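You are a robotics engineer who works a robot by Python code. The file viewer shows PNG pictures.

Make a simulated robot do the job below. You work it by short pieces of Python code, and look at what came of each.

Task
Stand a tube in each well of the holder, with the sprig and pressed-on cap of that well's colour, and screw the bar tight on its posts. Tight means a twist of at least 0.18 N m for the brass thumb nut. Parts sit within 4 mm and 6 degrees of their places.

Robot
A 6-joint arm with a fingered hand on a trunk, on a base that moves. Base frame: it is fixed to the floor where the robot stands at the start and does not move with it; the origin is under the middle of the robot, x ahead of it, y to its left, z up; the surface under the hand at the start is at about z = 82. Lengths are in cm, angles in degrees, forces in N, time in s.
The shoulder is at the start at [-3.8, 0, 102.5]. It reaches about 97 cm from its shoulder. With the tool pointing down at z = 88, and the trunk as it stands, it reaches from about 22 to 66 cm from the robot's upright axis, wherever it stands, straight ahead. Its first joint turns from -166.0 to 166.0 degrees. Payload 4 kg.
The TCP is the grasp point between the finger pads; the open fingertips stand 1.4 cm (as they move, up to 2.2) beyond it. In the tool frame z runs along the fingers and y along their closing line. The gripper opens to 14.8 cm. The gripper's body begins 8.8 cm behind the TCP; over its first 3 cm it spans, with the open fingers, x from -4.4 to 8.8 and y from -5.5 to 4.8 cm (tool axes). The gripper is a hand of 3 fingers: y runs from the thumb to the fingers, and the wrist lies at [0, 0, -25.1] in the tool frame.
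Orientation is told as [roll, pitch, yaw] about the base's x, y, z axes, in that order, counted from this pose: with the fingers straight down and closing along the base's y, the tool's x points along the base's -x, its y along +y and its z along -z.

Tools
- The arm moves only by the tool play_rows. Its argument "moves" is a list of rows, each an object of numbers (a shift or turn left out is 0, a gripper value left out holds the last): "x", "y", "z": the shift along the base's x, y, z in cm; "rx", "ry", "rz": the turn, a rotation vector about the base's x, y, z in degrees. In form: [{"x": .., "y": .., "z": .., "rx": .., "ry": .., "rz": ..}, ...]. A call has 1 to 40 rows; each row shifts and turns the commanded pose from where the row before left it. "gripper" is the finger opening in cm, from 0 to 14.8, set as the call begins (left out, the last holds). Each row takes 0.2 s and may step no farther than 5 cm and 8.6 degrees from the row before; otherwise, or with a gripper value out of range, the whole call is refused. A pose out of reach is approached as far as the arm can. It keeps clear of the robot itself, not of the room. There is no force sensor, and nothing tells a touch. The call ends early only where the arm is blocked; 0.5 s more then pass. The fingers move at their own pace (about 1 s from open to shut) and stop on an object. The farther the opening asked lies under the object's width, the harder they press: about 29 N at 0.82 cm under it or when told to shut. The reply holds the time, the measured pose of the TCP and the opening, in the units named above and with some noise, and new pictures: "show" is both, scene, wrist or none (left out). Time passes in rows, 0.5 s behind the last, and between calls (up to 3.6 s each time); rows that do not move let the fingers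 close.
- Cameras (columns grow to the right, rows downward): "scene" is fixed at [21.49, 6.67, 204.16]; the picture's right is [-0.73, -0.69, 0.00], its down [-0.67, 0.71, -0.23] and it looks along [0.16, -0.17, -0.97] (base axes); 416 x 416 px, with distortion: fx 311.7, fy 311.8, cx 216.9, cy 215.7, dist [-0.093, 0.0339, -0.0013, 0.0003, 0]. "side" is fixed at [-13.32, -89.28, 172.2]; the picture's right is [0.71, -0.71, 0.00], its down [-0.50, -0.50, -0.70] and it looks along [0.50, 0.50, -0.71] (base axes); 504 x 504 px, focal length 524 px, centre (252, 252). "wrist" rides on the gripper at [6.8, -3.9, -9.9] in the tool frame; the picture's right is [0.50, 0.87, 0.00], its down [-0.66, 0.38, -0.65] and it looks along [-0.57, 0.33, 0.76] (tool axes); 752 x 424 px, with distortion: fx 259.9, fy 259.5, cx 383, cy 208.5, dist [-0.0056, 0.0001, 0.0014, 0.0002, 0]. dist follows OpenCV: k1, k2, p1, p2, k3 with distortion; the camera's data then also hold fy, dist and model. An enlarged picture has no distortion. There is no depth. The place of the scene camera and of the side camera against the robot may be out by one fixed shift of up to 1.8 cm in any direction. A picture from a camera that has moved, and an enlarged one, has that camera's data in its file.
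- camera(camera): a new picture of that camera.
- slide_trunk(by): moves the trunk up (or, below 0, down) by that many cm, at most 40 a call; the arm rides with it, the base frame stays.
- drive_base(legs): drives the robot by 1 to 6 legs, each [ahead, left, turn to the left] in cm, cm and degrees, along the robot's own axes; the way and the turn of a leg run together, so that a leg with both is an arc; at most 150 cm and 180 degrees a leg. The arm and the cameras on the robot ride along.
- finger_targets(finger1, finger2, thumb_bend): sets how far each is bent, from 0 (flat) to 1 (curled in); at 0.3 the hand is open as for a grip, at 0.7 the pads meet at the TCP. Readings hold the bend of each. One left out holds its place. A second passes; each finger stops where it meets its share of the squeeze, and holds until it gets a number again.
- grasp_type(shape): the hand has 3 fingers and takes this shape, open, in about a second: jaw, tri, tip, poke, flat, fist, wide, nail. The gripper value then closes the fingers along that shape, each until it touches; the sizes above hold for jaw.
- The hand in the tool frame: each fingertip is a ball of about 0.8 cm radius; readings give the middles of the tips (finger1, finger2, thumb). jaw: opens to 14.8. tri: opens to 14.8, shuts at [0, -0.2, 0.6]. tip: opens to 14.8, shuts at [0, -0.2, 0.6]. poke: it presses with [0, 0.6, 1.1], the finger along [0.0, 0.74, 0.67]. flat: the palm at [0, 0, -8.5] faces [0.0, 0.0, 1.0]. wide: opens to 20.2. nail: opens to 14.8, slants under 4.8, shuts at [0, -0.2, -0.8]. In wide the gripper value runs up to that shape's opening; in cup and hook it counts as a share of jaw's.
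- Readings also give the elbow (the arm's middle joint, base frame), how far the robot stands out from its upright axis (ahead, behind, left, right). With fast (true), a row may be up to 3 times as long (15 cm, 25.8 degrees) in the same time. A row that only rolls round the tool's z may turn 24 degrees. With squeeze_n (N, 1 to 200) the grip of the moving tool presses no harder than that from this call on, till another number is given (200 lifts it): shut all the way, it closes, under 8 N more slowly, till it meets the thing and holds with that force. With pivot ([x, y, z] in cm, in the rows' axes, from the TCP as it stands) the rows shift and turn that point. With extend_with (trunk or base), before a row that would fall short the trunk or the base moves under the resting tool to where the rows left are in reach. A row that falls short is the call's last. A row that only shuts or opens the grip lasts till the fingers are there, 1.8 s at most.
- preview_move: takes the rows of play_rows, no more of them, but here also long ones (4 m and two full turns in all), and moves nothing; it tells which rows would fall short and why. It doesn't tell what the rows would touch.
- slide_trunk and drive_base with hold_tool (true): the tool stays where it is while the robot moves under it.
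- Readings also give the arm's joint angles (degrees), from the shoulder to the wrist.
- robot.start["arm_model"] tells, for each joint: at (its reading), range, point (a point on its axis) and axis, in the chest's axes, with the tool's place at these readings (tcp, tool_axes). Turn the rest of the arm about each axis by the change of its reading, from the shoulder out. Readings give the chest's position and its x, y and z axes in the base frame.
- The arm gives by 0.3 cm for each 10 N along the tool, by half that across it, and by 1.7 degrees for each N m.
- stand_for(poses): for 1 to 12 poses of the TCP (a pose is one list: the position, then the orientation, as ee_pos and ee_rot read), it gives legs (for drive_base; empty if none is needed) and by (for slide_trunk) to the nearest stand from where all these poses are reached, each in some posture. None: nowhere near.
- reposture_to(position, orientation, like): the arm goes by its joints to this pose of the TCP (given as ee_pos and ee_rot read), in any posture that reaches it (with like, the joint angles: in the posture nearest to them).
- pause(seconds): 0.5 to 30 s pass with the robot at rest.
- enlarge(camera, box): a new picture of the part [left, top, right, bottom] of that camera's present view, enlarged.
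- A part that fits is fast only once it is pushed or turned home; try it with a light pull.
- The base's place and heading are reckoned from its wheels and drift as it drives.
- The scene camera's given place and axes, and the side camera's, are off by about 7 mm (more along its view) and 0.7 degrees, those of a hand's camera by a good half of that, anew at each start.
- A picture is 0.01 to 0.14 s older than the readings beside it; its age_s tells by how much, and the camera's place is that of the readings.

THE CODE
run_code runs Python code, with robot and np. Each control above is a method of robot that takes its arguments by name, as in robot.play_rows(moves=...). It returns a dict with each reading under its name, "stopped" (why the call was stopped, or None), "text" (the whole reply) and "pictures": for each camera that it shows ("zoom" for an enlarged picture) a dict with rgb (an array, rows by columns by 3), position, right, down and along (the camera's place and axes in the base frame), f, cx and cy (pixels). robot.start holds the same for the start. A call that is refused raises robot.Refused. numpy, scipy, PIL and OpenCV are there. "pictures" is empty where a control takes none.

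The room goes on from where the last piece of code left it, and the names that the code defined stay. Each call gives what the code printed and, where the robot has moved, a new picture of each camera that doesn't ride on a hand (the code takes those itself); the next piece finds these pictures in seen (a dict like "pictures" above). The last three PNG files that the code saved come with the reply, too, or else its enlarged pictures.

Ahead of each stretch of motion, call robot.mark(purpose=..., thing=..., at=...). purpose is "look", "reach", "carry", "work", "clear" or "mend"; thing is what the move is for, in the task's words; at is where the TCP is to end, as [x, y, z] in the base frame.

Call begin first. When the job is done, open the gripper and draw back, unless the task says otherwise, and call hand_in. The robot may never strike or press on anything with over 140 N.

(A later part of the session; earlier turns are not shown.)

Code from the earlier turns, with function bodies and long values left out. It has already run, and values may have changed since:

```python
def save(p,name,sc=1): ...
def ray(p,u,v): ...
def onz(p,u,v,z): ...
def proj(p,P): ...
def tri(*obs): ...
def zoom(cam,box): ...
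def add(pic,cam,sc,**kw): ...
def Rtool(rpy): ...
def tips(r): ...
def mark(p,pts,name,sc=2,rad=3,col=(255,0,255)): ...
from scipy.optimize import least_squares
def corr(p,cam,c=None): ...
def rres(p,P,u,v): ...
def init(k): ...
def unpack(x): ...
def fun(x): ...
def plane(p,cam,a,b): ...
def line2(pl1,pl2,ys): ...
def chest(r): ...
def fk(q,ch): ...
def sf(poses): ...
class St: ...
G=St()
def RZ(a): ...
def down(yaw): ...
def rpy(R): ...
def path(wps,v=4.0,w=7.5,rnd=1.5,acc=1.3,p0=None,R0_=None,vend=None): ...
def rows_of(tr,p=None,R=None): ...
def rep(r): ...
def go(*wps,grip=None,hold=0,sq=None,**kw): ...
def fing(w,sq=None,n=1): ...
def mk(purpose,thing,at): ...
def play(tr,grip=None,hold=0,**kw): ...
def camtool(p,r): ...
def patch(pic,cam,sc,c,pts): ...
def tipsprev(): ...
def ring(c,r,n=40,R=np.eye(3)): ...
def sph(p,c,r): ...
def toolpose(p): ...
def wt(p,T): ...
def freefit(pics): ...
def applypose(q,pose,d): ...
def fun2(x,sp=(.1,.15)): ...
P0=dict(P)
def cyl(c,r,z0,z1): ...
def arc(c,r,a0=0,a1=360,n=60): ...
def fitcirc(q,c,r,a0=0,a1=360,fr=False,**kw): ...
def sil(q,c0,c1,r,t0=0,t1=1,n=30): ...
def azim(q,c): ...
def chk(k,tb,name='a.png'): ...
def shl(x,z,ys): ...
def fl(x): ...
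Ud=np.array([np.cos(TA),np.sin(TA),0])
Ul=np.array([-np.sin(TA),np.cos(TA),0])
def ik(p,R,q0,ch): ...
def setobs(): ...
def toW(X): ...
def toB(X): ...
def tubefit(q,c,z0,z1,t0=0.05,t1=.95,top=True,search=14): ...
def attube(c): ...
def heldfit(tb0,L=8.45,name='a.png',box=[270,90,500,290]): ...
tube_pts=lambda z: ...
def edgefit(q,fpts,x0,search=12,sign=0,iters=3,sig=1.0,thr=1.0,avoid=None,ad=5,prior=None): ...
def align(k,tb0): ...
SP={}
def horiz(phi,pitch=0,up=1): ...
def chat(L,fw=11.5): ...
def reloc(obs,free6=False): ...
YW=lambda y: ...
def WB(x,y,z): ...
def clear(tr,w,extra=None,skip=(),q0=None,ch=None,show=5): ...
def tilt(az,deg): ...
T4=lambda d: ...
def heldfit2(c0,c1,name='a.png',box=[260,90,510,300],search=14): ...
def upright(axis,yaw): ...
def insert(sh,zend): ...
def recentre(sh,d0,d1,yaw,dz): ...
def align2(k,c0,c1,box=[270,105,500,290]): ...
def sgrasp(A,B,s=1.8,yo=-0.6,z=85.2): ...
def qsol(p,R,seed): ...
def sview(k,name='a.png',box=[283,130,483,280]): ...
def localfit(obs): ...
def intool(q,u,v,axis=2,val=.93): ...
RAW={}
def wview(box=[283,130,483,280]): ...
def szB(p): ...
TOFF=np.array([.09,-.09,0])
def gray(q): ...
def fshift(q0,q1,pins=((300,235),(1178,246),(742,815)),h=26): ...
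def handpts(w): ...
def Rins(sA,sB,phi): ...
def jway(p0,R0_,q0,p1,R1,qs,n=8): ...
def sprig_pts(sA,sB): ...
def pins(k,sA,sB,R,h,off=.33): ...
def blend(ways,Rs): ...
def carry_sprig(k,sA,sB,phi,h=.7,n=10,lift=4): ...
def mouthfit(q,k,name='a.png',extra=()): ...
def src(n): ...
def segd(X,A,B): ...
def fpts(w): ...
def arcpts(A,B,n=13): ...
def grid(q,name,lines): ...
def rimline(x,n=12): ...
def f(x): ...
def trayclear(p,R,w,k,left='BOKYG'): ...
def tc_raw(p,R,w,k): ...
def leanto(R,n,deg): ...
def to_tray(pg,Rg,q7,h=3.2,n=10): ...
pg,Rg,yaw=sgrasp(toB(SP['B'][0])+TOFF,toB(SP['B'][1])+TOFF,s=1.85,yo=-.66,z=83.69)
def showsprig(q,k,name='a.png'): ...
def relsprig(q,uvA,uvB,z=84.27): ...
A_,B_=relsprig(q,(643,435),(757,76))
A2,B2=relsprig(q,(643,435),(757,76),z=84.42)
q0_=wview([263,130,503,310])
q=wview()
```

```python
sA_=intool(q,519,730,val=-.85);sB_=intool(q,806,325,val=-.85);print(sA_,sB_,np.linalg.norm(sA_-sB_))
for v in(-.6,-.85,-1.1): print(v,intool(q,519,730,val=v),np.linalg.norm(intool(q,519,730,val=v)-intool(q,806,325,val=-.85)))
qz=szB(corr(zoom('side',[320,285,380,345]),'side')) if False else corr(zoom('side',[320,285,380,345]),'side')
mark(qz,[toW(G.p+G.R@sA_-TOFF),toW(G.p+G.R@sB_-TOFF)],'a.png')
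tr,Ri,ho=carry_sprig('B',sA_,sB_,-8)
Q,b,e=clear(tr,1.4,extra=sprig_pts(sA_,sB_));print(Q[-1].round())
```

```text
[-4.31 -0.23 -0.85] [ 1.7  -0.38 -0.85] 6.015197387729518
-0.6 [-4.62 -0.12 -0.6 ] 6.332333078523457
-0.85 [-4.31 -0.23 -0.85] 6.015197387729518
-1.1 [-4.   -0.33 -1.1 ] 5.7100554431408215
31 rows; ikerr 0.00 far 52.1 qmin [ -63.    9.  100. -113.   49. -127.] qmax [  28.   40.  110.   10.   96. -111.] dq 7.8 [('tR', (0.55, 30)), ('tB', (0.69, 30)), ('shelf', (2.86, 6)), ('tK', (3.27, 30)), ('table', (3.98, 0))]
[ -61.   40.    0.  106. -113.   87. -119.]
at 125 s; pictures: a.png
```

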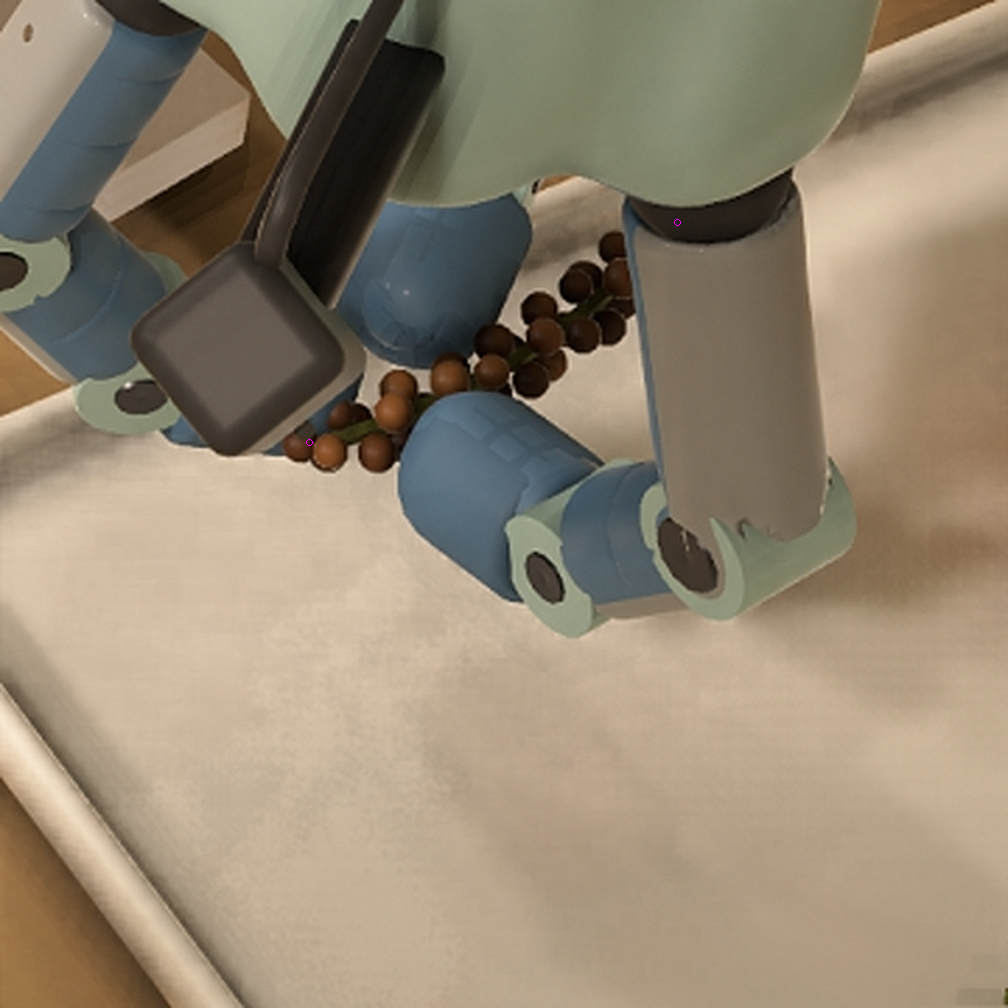

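```python
mk('carry','brown sprig',ho-[0,0,1.7])
play(tr)
def aim(k,sA,off):
    q=wview([283,170,483,320]);a,B=toolpose(RAW[id(q)]);st=a+B@(sA+[0,-off,0])
    m=mouthfit(q,k,extra=[np.array([a+B@sA,st,np.r_[st[:2],93]])]);print('stem',st,'d',m-st);return q,m,st
q,m,st=aim('B',sA_,.33)
```

```text
t 131.2 pos [50.45, 7.73, 98.1] err [0.14 0.09 0.11] [ 0.14 -0.15 -0.1 ] w 1.34 q [-60.5, 39.8, 0.0, 105.5, -113.6, 87.2, -119.0]  
mouth [49.66  8.75 93.04] [ 0.11  0.33  0.04 -0.02 -0.05] 0.29 0.71
stem [49.66  8.49 93.62] d [-0.    0.26 -0.58]
at 131 s; pictures: scene, side, a.png
```

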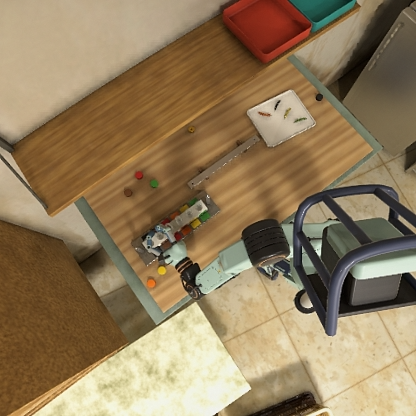

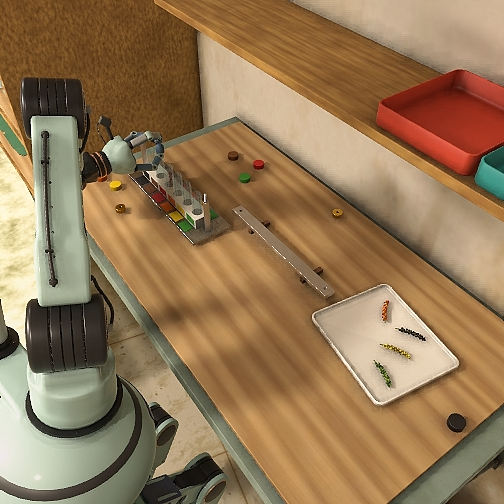

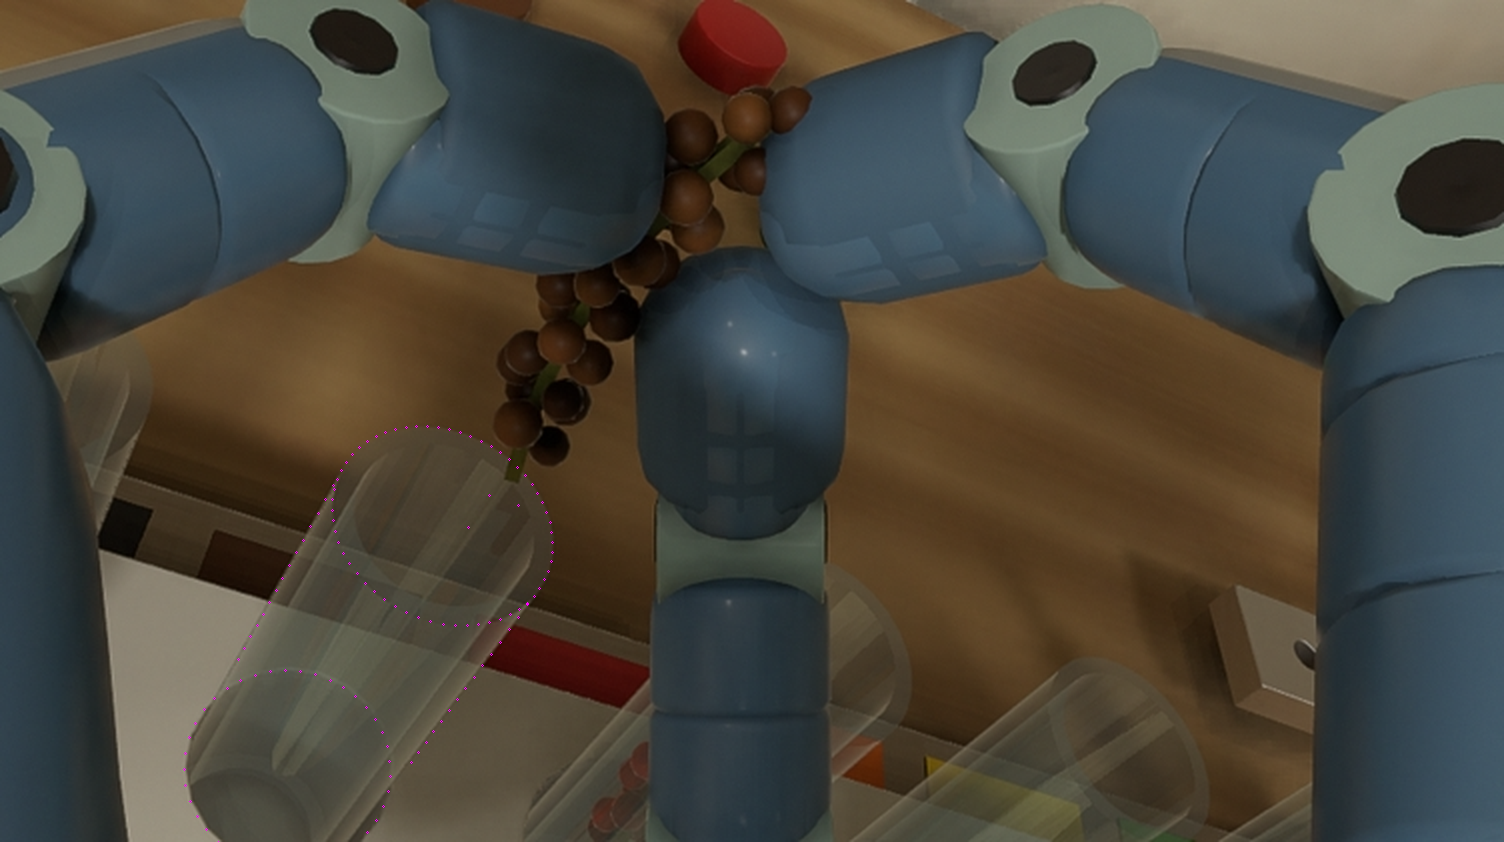

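```python
sB2=intool(q,791,108,val=-.92)
for v in(-.4,-.55,-.7,-.85): print(v,intool(q,511,481,val=v),np.linalg.norm(intool(q,511,481,val=v)-sB2))
qz=corr(zoom('side',[125,125,195,195]),'side')
a,B=toolpose(RAW[id(q)]);wB_=np.r_[P0['wB'][:2],93.0]
mark(qz,[wB_+(a+B@intool(q,511,481,val=v)-m) for v in(-.3,-.55,-.85)]+list(arc(wB_,1.22,n=16)[0]),'a.png',rad=2)
```

```text
-0.4 [-4.52 -0.29 -0.4 ] 6.1629147809425175
-0.55 [-4.34 -0.35 -0.55] 5.97079948791561
-0.7 [-4.16 -0.41 -0.7 ] 5.782416128558794
-0.85 [-3.98 -0.46 -0.85] 5.598141466051963
at 131 s; pictures: a.png
```

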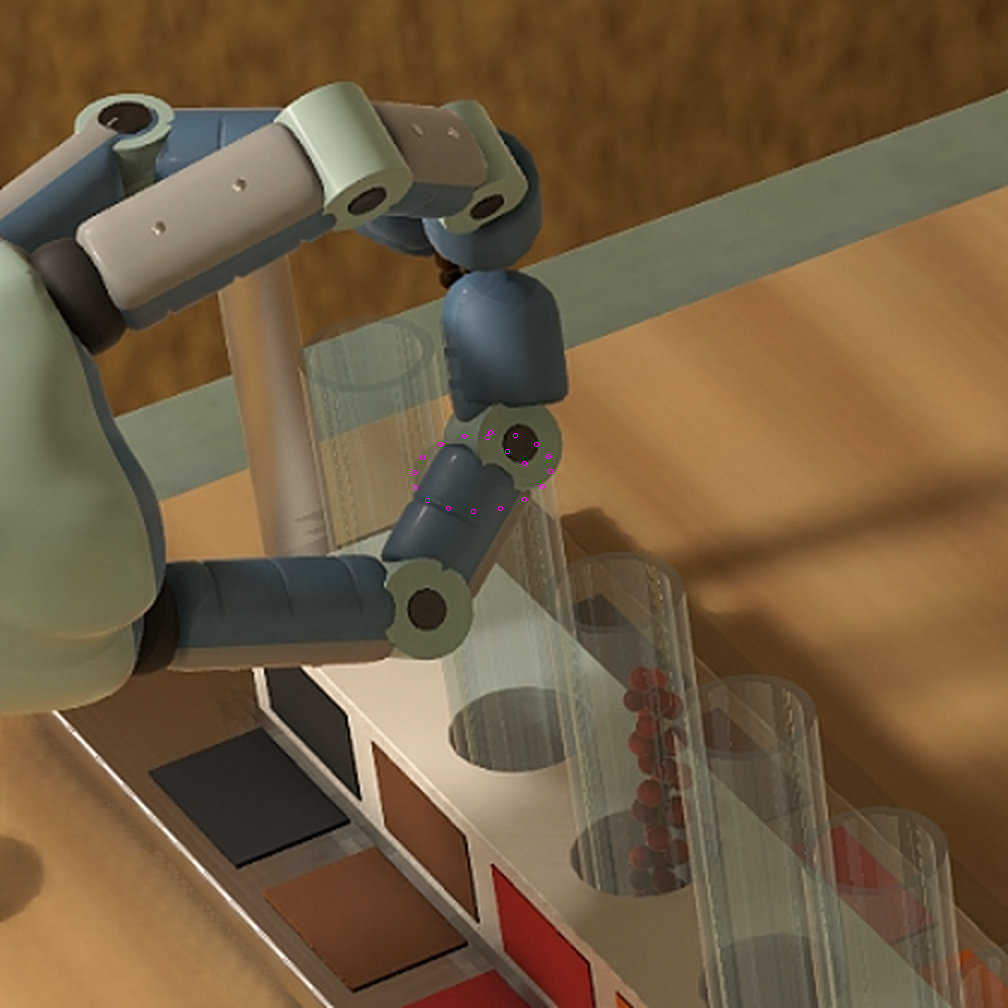

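```python
sA_=np.array([-4.38,-.34,-.52]);sB_=sB2
def lower_sprig(q,m,sA,sB,off,Rn,depth=1.0,w=1.4,do=True):
    a,B=toolpose(RAW[id(q)]);mm=m+(G.p-a)
    pt=lambda h: mm+[0,0,h]-Rn@(sA+[0,-off,0])
    tr=path([(pt(.35),Rn,.6),(pt(-depth),None,.8)],rnd=.2)
    Q,b,e=clear(tr,w,show=4);clear(tr[-1:],2.4,show=3)
    if do: play(tr)
    return tr
tr=lower_sprig(q,m,sA_,sB_,.3,Rins(sA_,sB_,-8),do=False);print(rows_of(tr))
```

```text
6 rows; ikerr 0.00 far 49.6 qmin [ -61.   38.  106. -113.   84. -121.] qmax [ -61.   40.  106. -111.   86. -119.] dq 1.0 [('tB', (0.15, 5)), ('tR', (0.28, 5)), ('tK', (2.59, 5)), ('block', (3.33, 5))]
1 rows; ikerr 0.00 far 49.6 qmin [ -61.   40.  106. -111.   84. -119.] qmax [ -61.   40.  106. -111.   84. -119.] dq 0 [('tR', (0.01, 0)), ('tB', (0.16, 0)), ('tK', (2.58, 0))]
[{'x': -0.006, 'y': 0.042, 'z': -0.0442, 'rx': 0.0756, 'ry': 0.8205, 'rz': 0.0013}, {'x': -0.0071, 'y': 0.0495, 'z': -0.0522, 'rx': 0.0892, 'ry': 0.9681, 'rz': 0.0015}, {'x': -0.0071, 'y': 0.0495, 'z': -0.0523, 'rx': 0.0892, 'ry': 0.9681, 'rz': 0.0015}, {'x': -0.007, 'y': 0.0486, 'z': -0.1685, 'rx': 0.0875, 'ry': 0.9495, 'rz': 0.0015}, {'x': -0.0007, 'y': 0.0048, 'z': -0.6854, 'rx': 0.0087, 'ry': 0.0946, 'rz': 0.0002}, {'x': -0.0, 'y': 0.0, 'z': -0.5522, 'rx': 0.0, 'ry': 0.0, 'rz': 0.0}]
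at 131 s; pictures: none, as the robot has not moved
```

```python
tr=lower_sprig(q,m,sA_,sB_,.3,Rins(sA_,sB_,-8),depth=.85)
q,m,st=aim('B',sA_,.3)
```

```text
5 rows; ikerr 0.00 far 49.6 qmin [ -61.   38.  106. -113.   84. -121.] qmax [ -61.   39.  106. -111.   86. -119.] dq 1.2 [('tB', (0.21, 4)), ('tR', (0.3, 4)), ('tK', (2.74, 4)), ('block', (3.48, 4))]
1 rows; ikerr 0.00 far 49.6 qmin [ -61.   39.  106. -111.   84. -120.] qmax [ -61.   39.  106. -111.   84. -120.] dq 0 [('tR', (0.01, 0)), ('tB', (0.26, 0)), ('tK', (2.73, 0))]
t 132.6 pos [50.57, 7.88, 96.54] err [ 0.29  0.04 -0.05] [ 0.01 -0.13  0.14] w 1.34 q [-60.6, 39.8, 0.0, 105.2, -111.5, 83.9, -119.8]  
mouth [49.99  8.61 92.96] [ 0.43  0.19 -0.04 -0.26  0.12] 0.44 0.58
stem [49.66  8.83 92.25] d [ 0.33 -0.22  0.71]
at 133 s; pictures: scene, side, a.png
```

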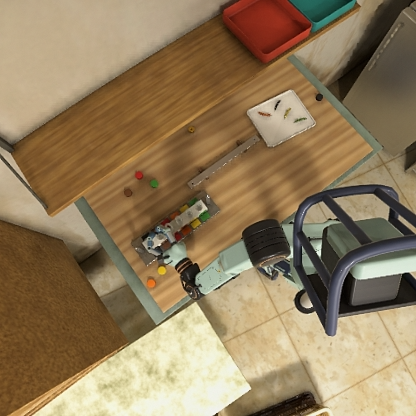

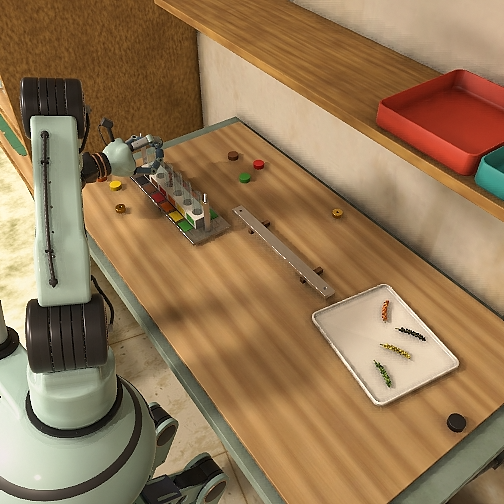

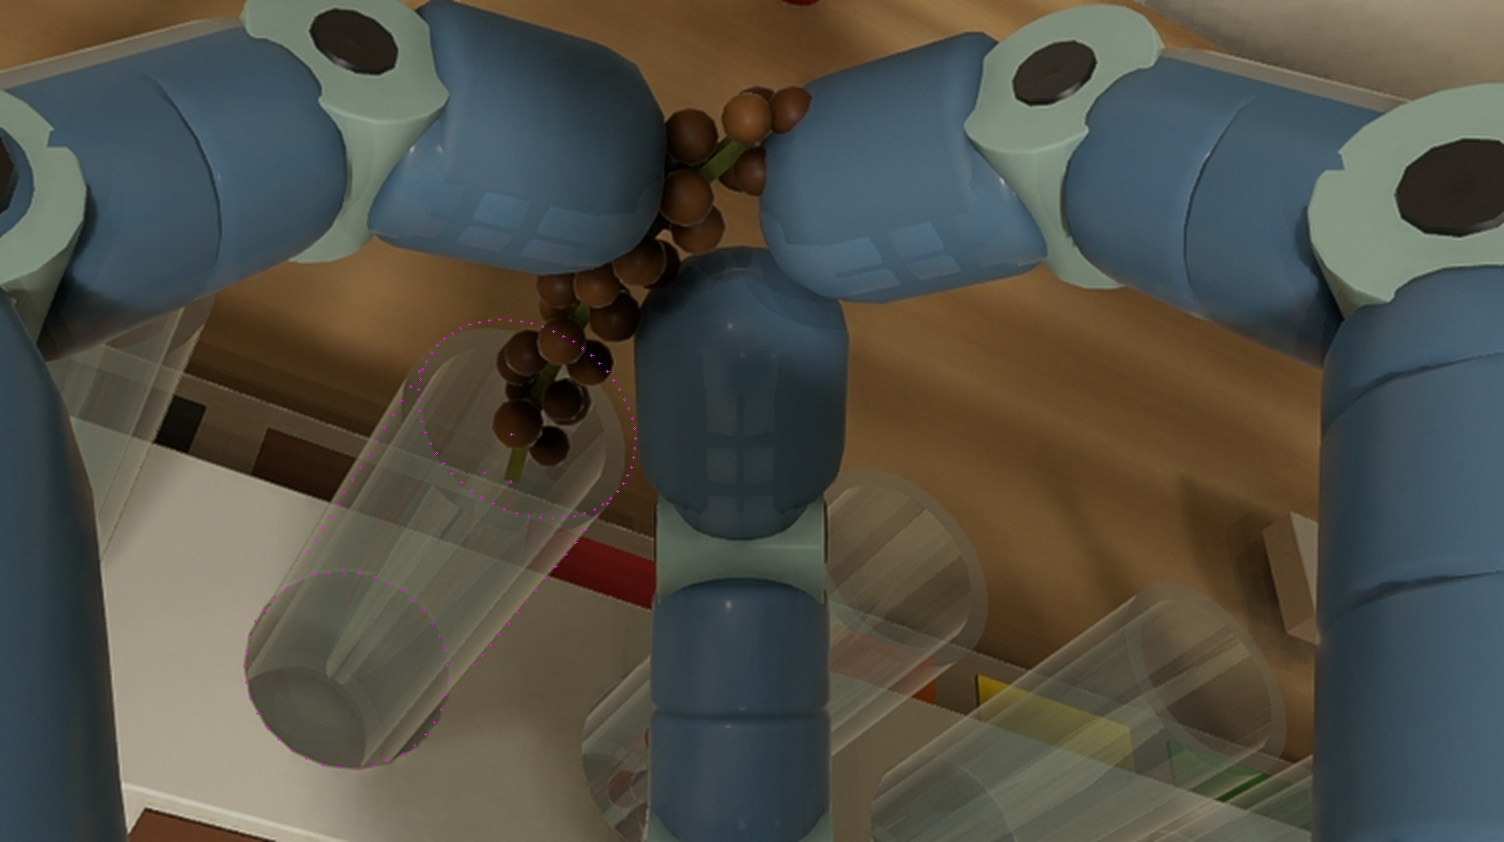

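```python
mk('clear','brown sprig',G.p)
fing(2.4)
q=wview([283,170,483,320]);save(q,'a.png',1)
# plan the orange pick: near its stem end, thumb on the hollow side
def sgrasp2(A,B,s=3.85,yo=.48,z=83.6):
    p,R,yaw=sgrasp(A,B,s=s,yo=yo,z=z);return p,RZ(180)@R,(yaw+360)%360-180
for k,left in(('O','OKYG'),('Y','YG'),('G','G')):
    p,R,yaw=sgrasp2(*SP[k][:2],z=83.55);print(k,yaw,trayclear(p,R,2.4,k,left),tc_raw(p,R,2.4,k),ik(toB(p),G.Rw.T@R,[30,25,0,90,0,55,-120-yaw],chest(G.r))[0].round())
```

```text
t 133.8 pos [50.56, 7.86, 96.57] err [ 0.28  0.02 -0.02] [ 0.02 -0.14  0.14] w 2.41 q [-60.6, 39.7, 0.0, 105.2, -111.5, 83.9, -119.8]  
O 33.58690393172162 {'O': 0.16} (np.float64(1.2041495516625484), [np.float64(0.27), np.float64(0.24), np.float64(0.16)]) [  28.   36.    0.   81.    6.   54. -155.]
Y -72.47015086889297 {'Y': 0.16, 'G': 0.44} (np.float64(3.5753012416730336), [np.float64(0.27), np.float64(0.24), np.float64(0.16)]) [ 36.  35.   0.  85.   8.  52. -58.]
G -113.0236059420804 {'front': 0.47, 'G': 0.16} (np.float64(0.4662658790285513), [np.float64(0.27), np.float64(0.24), np.float64(0.16)]) [ 41.  31.   0.  93.  10.  48. -24.]
at 134 s; pictures: scene, side, a.png
```

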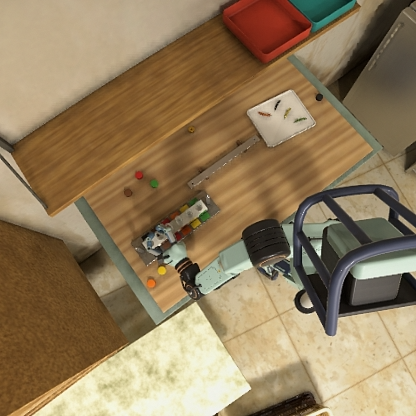

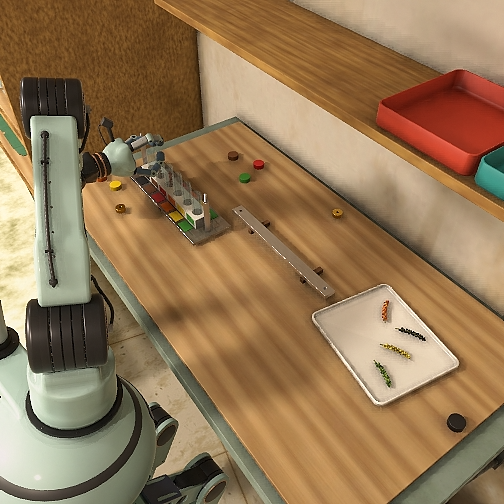

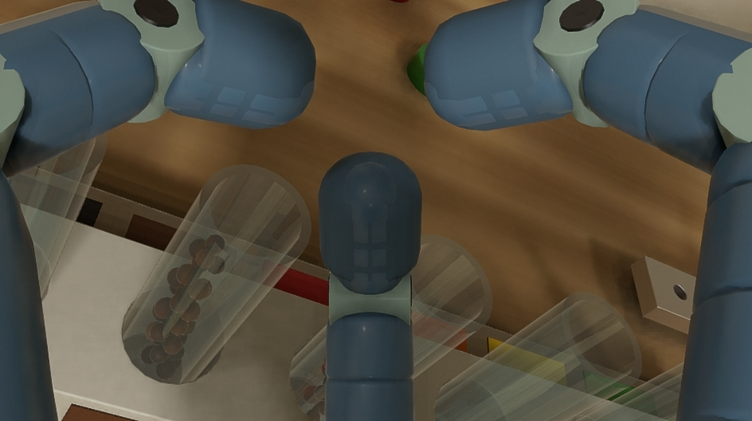

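```python
pg,Rg,yaw=sgrasp2(toB(SP['O'][0])+TOFF,toB(SP['O'][1])+TOFF,s=3.75)
tr=to_tray(pg,Rg,-155)
Q,b,e=clear(tr,2.4)
pv=robot.preview_move(moves=rows_of(tr)[:40]);print(pv['text'][:100])
assert b['shelf'][0]>.8 and 'every row' in pv['text']
mk('reach','orange sprig',pg)
play(tr)
q=wview([263,130,503,310]);showsprig(q,'O')
```

```text
qb [  28.   28.    0.   82.    6.   60. -154.]
26 rows; ikerr 0.00 far 60.4 qmin [ -63.   12.   79. -111.   58. -155.] qmax [  29.   38.  107.    6.   94. -121.] dq 8.2 [('shelf', (-0.59, 18)), ('tR', (0.36, 0)), ('tB', (0.71, 0)), ('table', (3.45, 25)), ('tK', (3.68, 0))]
every row is in reach
fingertips at the last pose, as now bent (base frame): [[52.9, -59.3, 87.6], [
Traceback (most recent call last):
  File "code100", line 5, in <module>
    assert b['shelf'][0]>.8 and 'every row' in pv['text']
           ^^^^^^^^^^^^^^^^^^^^^^^^^^^^^^^^^^^^^^^^^^^^^^
AssertionError
at 134 s; pictures: scene, side
```

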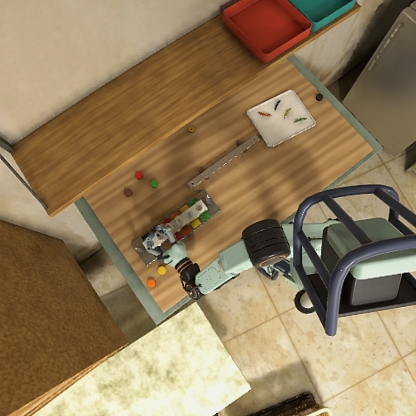

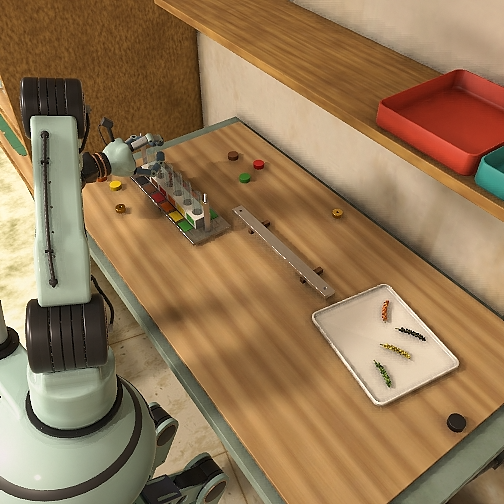

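```python
def to_tray(pg,Rg,q7,h=3.2,n=10,zm=94,back=3,hp=2.5):
    p0=G.p+[0,0,3.5]-1.0*G.R[:,2];pre=pg+[0,0,h+hp]-2.5*Ud+1.5*Ul
    mid,qa,qb=jway(p0,G.R,G.r['joint angles'],pre,Rg,[28,25,0,85,0,60,q7],n)
    over=np.r_[toB(P0['pRt'])[:2],102.5]-3*Ud-3*Ul
    mid=blend([p0+[0,0,1.5],over,np.r_[(pre[:2]+over[:2])/2-back*Ud[:2],zm],pre],[m[1] for m in mid])
    return path([(G.p+[0,0,1.5],None,2),(p0,None)]+mid+[(pre,Rg),(pg+[0,0,h],None,2)],rnd=1.2,w=8.2,v=4.5)
for zm,back in((95,3),(93,3),(93,5)):
    tr=to_tray(pg,Rg,-155,zm=zm,back=back);Q,b,e=clear(tr,2.4,show=7)
clear([(pg,Rg)],2.4,q0=Q[-1]);
```

```text
26 rows; ikerr 0.00 far 60.4 qmin [ -63.   15.   79. -111.   57. -155.] qmax [  29.   38.  107.    6.   92. -121.] dq 8.2 [('tR', (0.35, 0)), ('tB', (0.7, 0)), ('shelf', (1.66, 20)), ('table', (3.45, 25)), ('tK', (3.66, 0)), ('studL', (3.87, 0)), ('block', (3.99, 0))]
26 rows; ikerr 0.00 far 60.4 qmin [ -63.   16.   79. -111.   57. -155.] qmax [  29.   38.  107.    6.   92. -121.] dq 8.2 [('tR', (0.35, 0)), ('tB', (0.7, 0)), ('shelf', (2.04, 21)), ('table', (3.45, 25)), ('tK', (3.66, 0)), ('studL', (3.87, 0)), ('block', (3.99, 0))]
26 rows; ikerr 0.00 far 60.4 qmin [ -63.   14.   79. -111.   57. -155.] qmax [  29.   38.  107.    6.   92. -121.] dq 8.2 [('tR', (0.35, 0)), ('tB', (0.7, 0)), ('shelf', (2.23, 21)), ('table', (3.45, 25)), ('tK', (3.66, 0)), ('studL', (3.87, 0)), ('block', (3.99, 0))]
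1 rows; ikerr 0.00 far 60.0 qmin [  28.   36.   80.    6.   54. -155.] qmax [  28.   36.   80.    6.   54. -155.] dq 0 [('table', (0.25, 0)), ('tray', (2.64, 0)), ('shelf', (5.14, 0)), ('bar', (6.72, 0)), ('cK', (16.9, 0))]
at 134 s; pictures: none, as the robot has not moved
```

```python
tr=to_tray(pg,Rg,-155,zm=94,back=5);Q,b,e=clear(tr,2.4,show=7)
assert b['shelf'][0]>1.5
mk('reach','orange sprig',pg)
play(tr)
q=wview([263,130,503,310]);showsprig(q,'O')
```

```text
26 rows; ikerr 0.00 far 60.4 qmin [ -63.   14.   79. -111.   57. -155.] qmax [  29.   38.  107.    6.   92. -121.] dq 8.2 [('tR', (0.35, 0)), ('tB', (0.7, 0)), ('shelf', (2.12, 21)), ('table', (3.45, 25)), ('tK', (3.66, 0)), ('studL', (3.87, 0)), ('block', (3.99, 0))]
t 139.5 pos [55.0, -59.28, 86.6] err [ 0.25 -0.05 -0.2 ] [-0.19  0.11 -0.06] w 2.41 q [28.3, 34.3, 0.0, 78.2, 5.8, 58.2, -154.2]
at 139 s; pictures: scene, side, a.png
```

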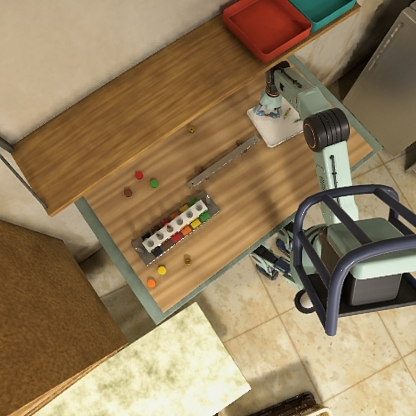

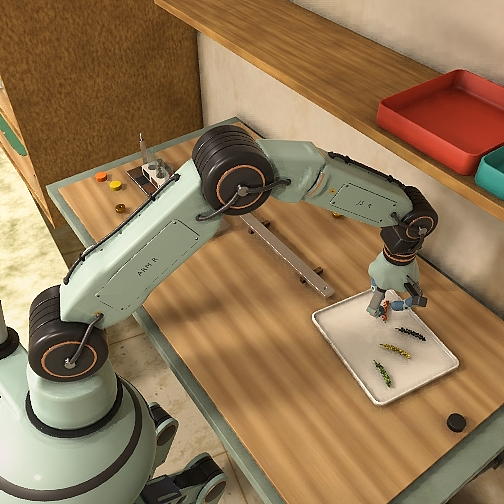

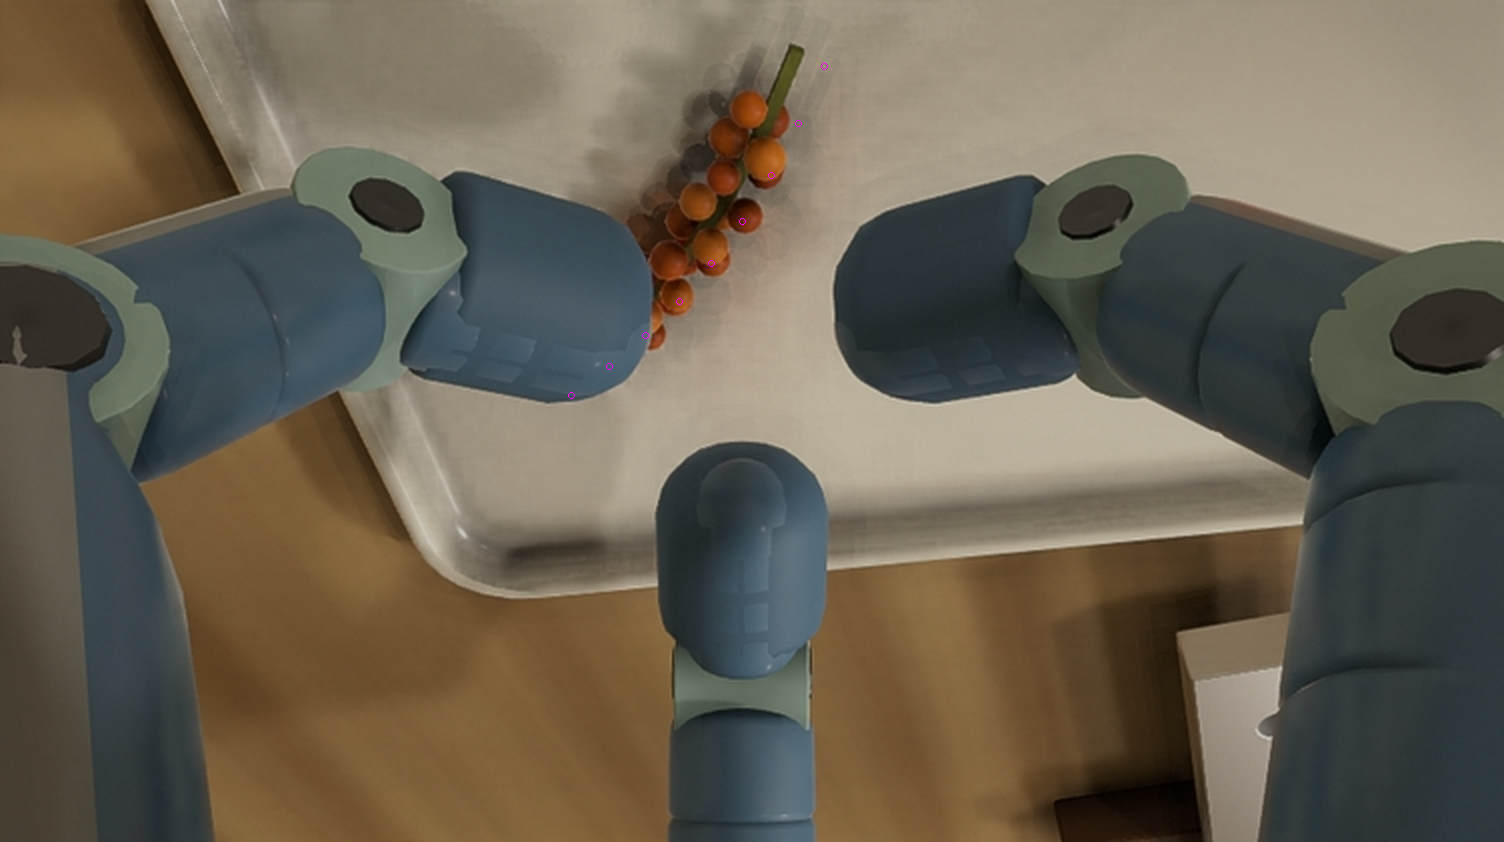

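```python
def relpt(q,uv,z=84.27):
    a,B=toolpose(RAW[id(q)]);return onz(q,uv[0]/2,uv[1]/2,z+a[2]-G.p[2])+G.p-a
a,B=toolpose(RAW[id(q)]);print(a-G.p)
for z in(84.27,84.4,84.5):print(z,relpt(q,(797,47),z)-(toB(SP['O'][0])+TOFF))
# fit the whole visible stem line
for uv in((797,47),(768,125),(735,185),(705,228)):
    X=relpt(q,uv,84.35);print(uv,G.R.T@(X-pg))
print((toB(arcpts(*SP['O'][:2],9))+TOFF-pg)@G.R)
```

```text
[ 0.24 -0.31 -0.2 ]
84.27 [-0.03  0.04  0.01]
84.4 [-0.05 -0.02  0.14]
84.5 [-0.07 -0.06  0.24]
(797, 47) [ 2.4  -0.7  -0.75]
(768, 125) [ 1.37 -0.48 -0.75]
(735, 185) [ 0.44 -0.4  -0.75]
(705, 228) [-0.31 -0.42 -0.75]
[[ 2.36 -0.72 -0.65]
 [ 1.59 -0.59 -0.65]
 [ 0.82 -0.51 -0.65]
 [ 0.06 -0.48 -0.65]
 [-0.7  -0.5  -0.65]
 [-1.46 -0.58 -0.65]
 [-2.22 -0.7  -0.65]
 [-2.97 -0.88 -0.65]
 [-3.72 -1.11 -0.65]]
at 139 s; pictures: none, as the robot has not moved
```

```python
go((pg+[0,0,.9],None,1.5),(pg-[0,0,.15],None,.5),rnd=.3)
print(G.r['fingertips'],G.r['bend'])
q1_=wview([263,130,503,310]);save(q1_,'a.png',2)
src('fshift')
```

```text
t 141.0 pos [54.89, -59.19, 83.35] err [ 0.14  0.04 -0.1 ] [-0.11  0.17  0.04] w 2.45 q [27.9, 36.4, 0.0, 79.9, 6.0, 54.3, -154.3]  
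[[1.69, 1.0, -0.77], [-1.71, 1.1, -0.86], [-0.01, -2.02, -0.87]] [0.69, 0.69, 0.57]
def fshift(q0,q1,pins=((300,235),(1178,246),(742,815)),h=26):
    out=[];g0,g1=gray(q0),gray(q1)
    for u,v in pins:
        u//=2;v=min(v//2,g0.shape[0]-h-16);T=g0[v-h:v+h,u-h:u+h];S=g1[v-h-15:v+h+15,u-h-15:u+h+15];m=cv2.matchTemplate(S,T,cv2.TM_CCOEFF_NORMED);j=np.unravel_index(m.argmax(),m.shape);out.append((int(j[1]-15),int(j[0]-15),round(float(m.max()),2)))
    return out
at 141 s; pictures: scene, side, a.png
```

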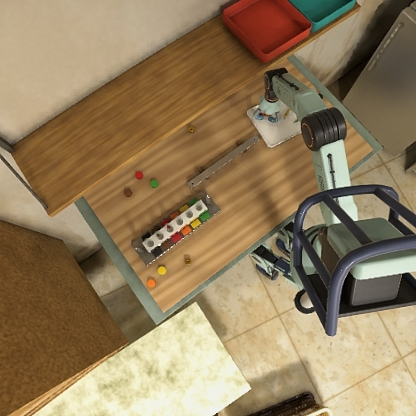

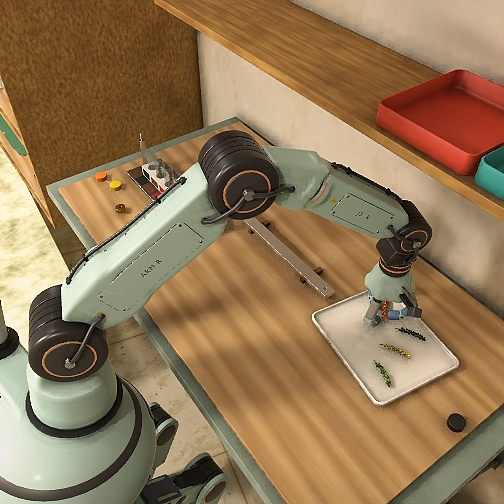

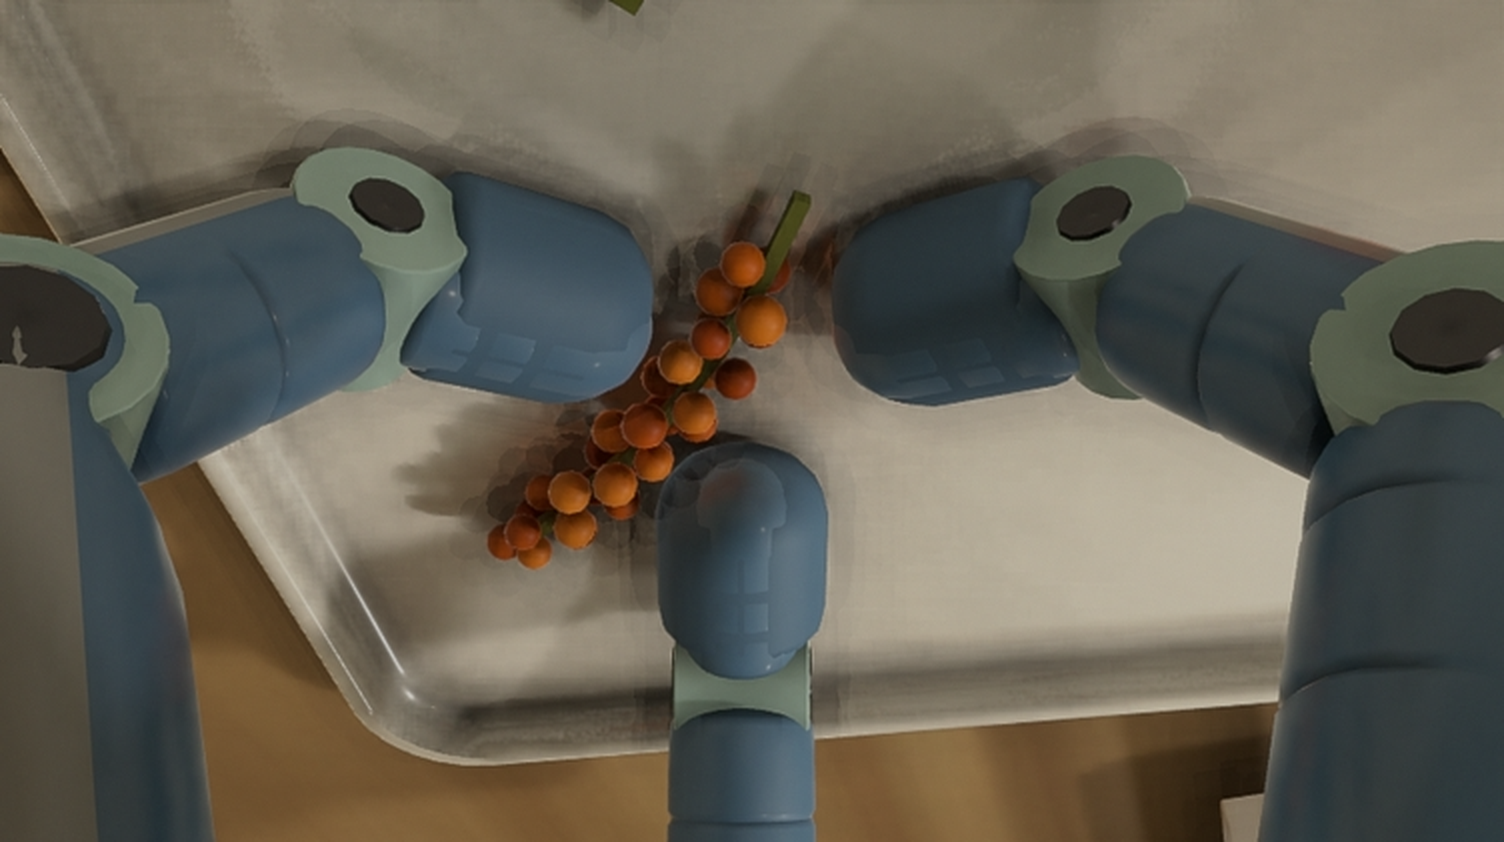

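```python
play([(G.p-[0,0,.12],G.R)])
fing(0,sq=5)
mk('carry','orange sprig',toB(P0['wO'])+[0,0,9])
play([(G.p+[0,0,.8*i],G.R) for i in range(1,5)])
print(G.r['fingertips'])
q=wview();save(q,'a.png',2)
qz=corr(zoom('side',[355,280,415,340]),'side');save(qz,'b.png',2)
```

```text
t 141.4 pos [54.91, -59.19, 83.37] err [0.16 0.04 0.04] [-0.14  0.03  0.04] w 2.42 q [28.0, 36.4, 0.0, 80.0, 6.0, 54.2, -154.3]  
t 142.1 pos [54.9, -59.16, 83.31] err [ 0.15  0.07 -0.02] [-0.14  0.03  0.04] w 1.84 q [27.9, 36.4, 0.0, 80.0, 6.0, 54.1, -154.3]  
t 143.4 pos [54.9, -59.28, 86.4] err [ 0.15 -0.05 -0.13] [-0.11  0.17  0.04] w 1.51 q [28.2, 34.2, 0.0, 78.7, 5.8, 57.7, -154.2]  
[[1.26, 0.71, -0.82], [-1.23, 0.76, -0.87], [-0.04, -1.54, -0.91]]
at 143 s; pictures: scene, side, a.png, b.png
```

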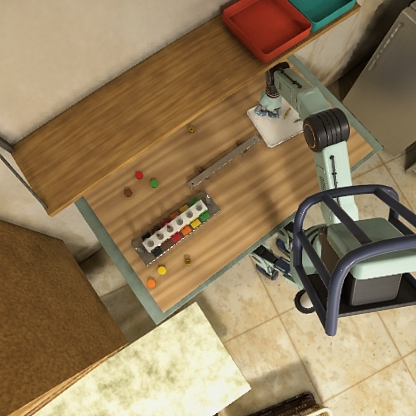

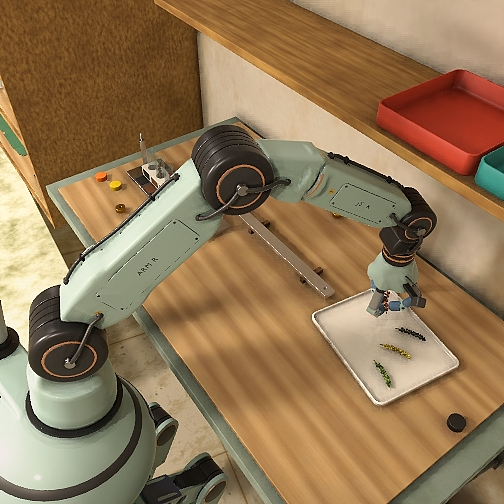

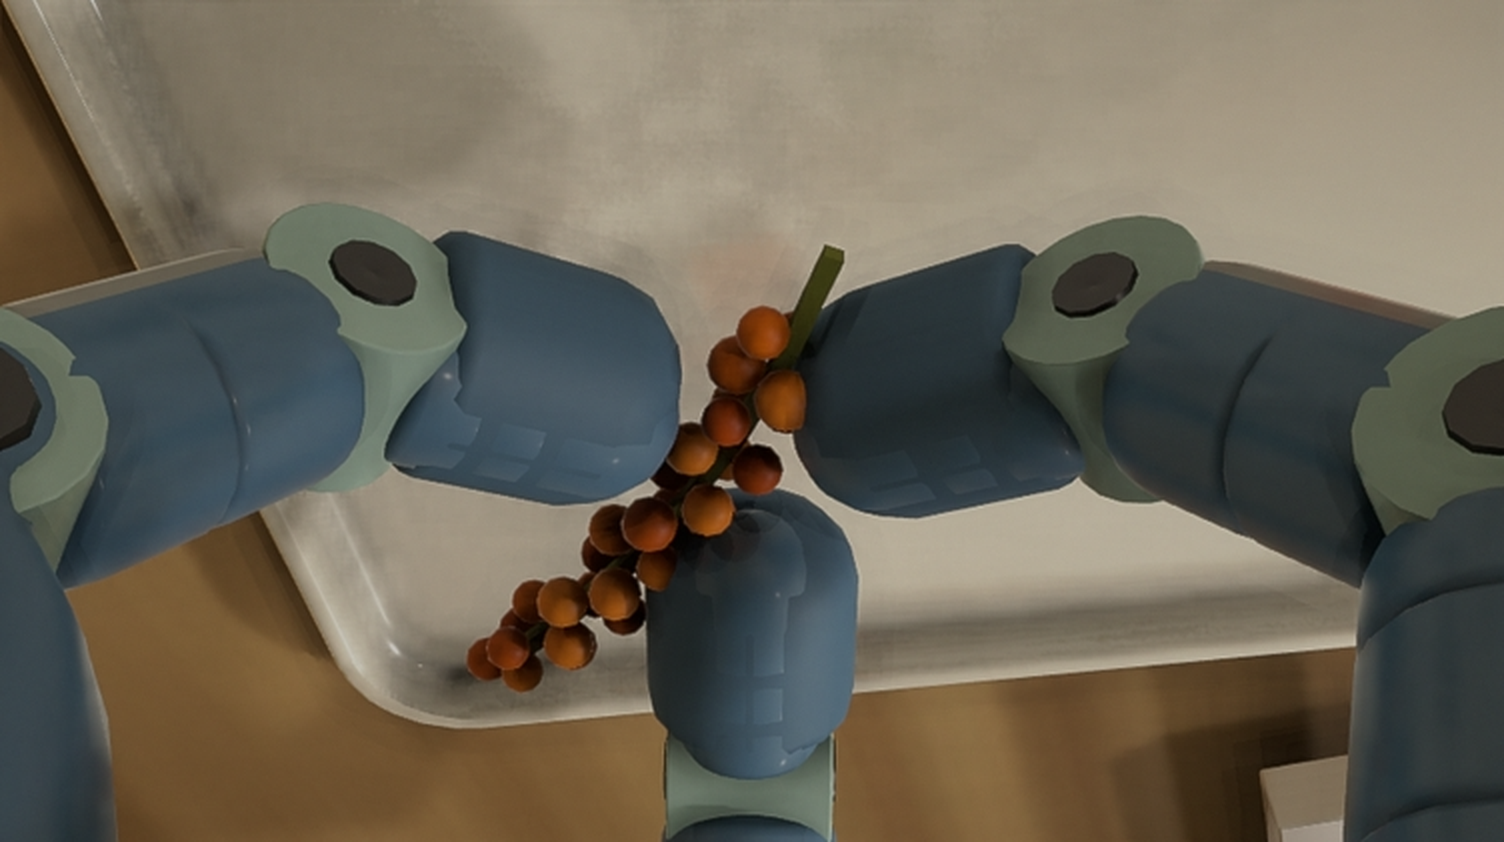

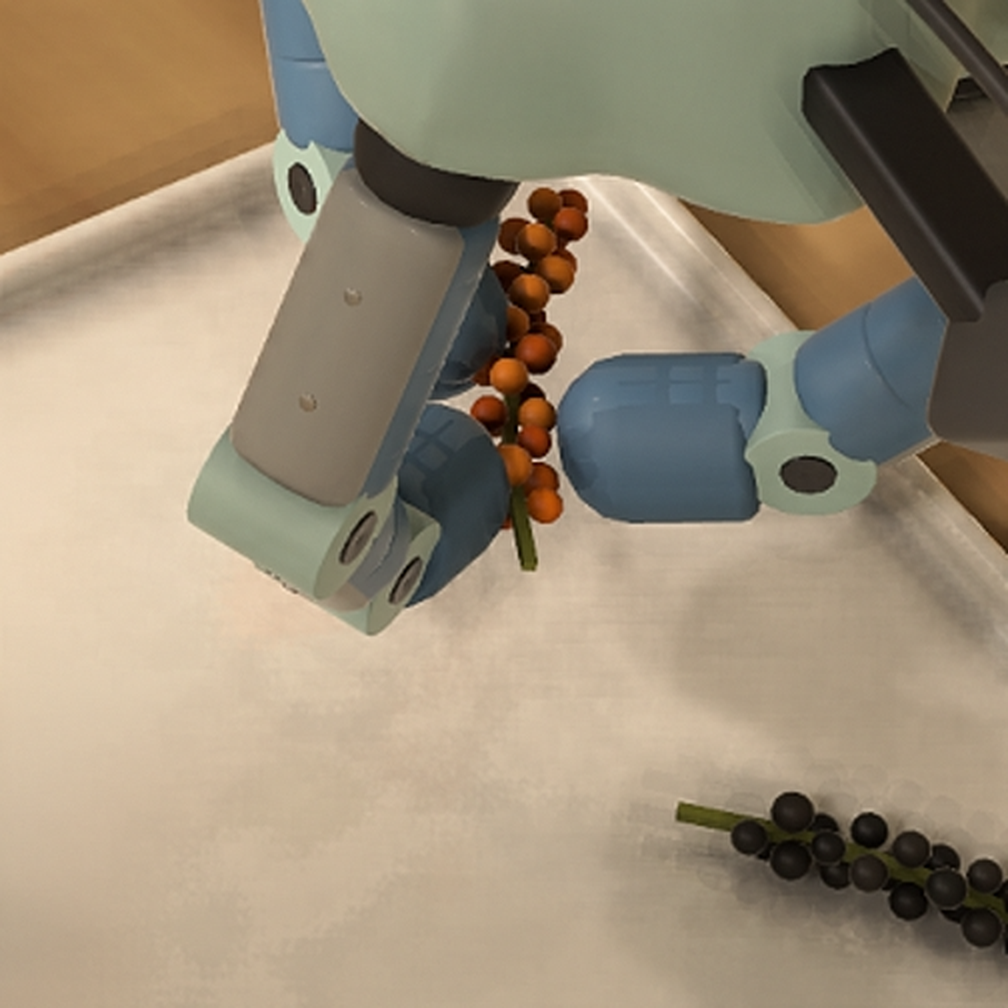

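```python
def held_ends(q,uvA,uvB,qz=None,zA=None,zB=None,L=6.0):
    a,B=toolpose(RAW[id(q)])
    def f(x):
        A_,B_=x[:3],x[3:6];t=-A_[0]/(B_[0]-A_[0])
        r=[*(rres(q,a+B@A_,uvA[0],uvA[1])/.02),*(rres(q,a+B@B_,uvB[0],uvB[1])/.02)] if False else []
        for X,uv in((A_,uvA),(B_,uvB)):
            o,d=ray(q,uv[0]/2,uv[1]/2);d=d/np.linalg.norm(d);r+=list(np.cross(a+B@X-o,d)/.02)
        if qz is not None:
            for X,uv in((A_,zA),(B_,zB)):
                o,d=ray(qz,uv[0]/2,uv[1]/2);d=d/np.linalg.norm(d);r+=list(np.cross(toW(a+B@X)+x[6:9]-o,d)/.04)
        return np.r_[r,x[6:9]/.25,(np.linalg.norm(A_-B_)-L)/.08,(A_[2]+t*(B_[2]-A_[2])+.85)/.1]
    so=least_squares(f,np.r_[intool(q,*uvA,val=-.85),intool(q,*uvB,val=-.85),0,0,0]);x=so.x
    print('A',x[:3],'B',x[3:6],'L %.2f'%np.linalg.norm(x[:3]-x[3:6]),'shift',x[6:],'cost %.1f'%so.cost);return x[:3],x[3:6]
sA_,sB_=held_ends(q,(506,660),(834,252),qz,(562,210),(529,567),L=5.95)
held_ends(q,(506,660),(834,252),L=5.95)
def pins(k,sA,sB,R,h,off=.33): return np.r_[toB(P0['w'+k])[:2]+[.1,.25],93.0+h]-R@(sA+[0,-off,0])
def carry_sprig(k,sA,sB,phi,off,h=.9,n=10,lift=2.5,Ri=None,q7=-113,zm=94,back=5):
    Ri=Rins(sA,sB,phi) if Ri is None else Ri;ho=pins(k,sA,sB,Ri,h,off);pre=ho+[0,0,3.5]-1.5*Ri[:,2]-1.5*Ul
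    p0=G.p+[0,0,lift]-2.5*Ud+1.5*Ul
    mid,qa,qb=jway(p0,G.R,G.r['joint angles'],pre,Ri,[-59,37,0,117,-118,89,q7],n)
    over=np.r_[toB(P0['pRt'])[:2],102.5]-4*Ud-4*Ul
    mid=blend([p0,np.r_[(p0[:2]+over[:2])/2-back*Ud[:2],zm],over,pre+[0,0,1.]],[m[1] for m in mid])
    return path([(p0,None)]+mid+[(pre,Ri),(ho+[0,0,1.2],None,2),(ho,None,1)],rnd=1.2,w=8.2,v=4.5),Ri,ho
tr,Ri,ho=carry_sprig('O',sA_,sB_,-8,-.22)
Q,b,e=clear(tr,1.5,extra=sprig_pts(sA_,sB_),show=7);print(Q[-1].round())
```

```text
A [-3.51 -0.75 -0.71] B [ 2.38 -0.52 -0.78] L 5.90 shift [-0.15  0.31  0.  ] cost 2.2
A [-3.48 -0.76 -0.73] B [ 2.46 -0.59 -0.93] L 5.95 shift [0. 0. 0.] cost 0.0
27 rows; ikerr 0.00 far 59.7 qmin [ -60.   17.   81. -117.   57. -155.] qmax [  28.   33.  126.    6.   94. -113.] dq 8.2 [('tY', (0.51, 26)), ('tO', (0.6, 26)), ('shelf', (1.87, 3)), ('tR', (2.6, 26)), ('table', (3.81, 0)), ('block', (4.06, 26)), ('tG', (4.23, 25))]
[ -56.   33.    0.  122. -117.   89. -113.]
at 143 s; pictures: none, as the robot has not moved
```

```python
mk('carry','orange sprig',ho-[0,0,1.1])
play(tr)
q,m,st=aim('O',sA_,-.22)
```

```text
t 149.3 pos [49.0, -0.82, 97.29] err [ 0.07  0.06 -0.13] [ 0.07 -0.17 -0.21] w 1.42 q [-56.4, 33.5, 0.0, 121.7, -117.1, 89.2, -112.9]  
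mouth [48.28 -0.39 93.08] [ 0.14  0.23  0.08 -0.07  0.01] 0.34 0.79
stem [48.24 -0.31 93.74] d [ 0.04 -0.08 -0.66]
at 149 s; pictures: scene, side, a.png
```

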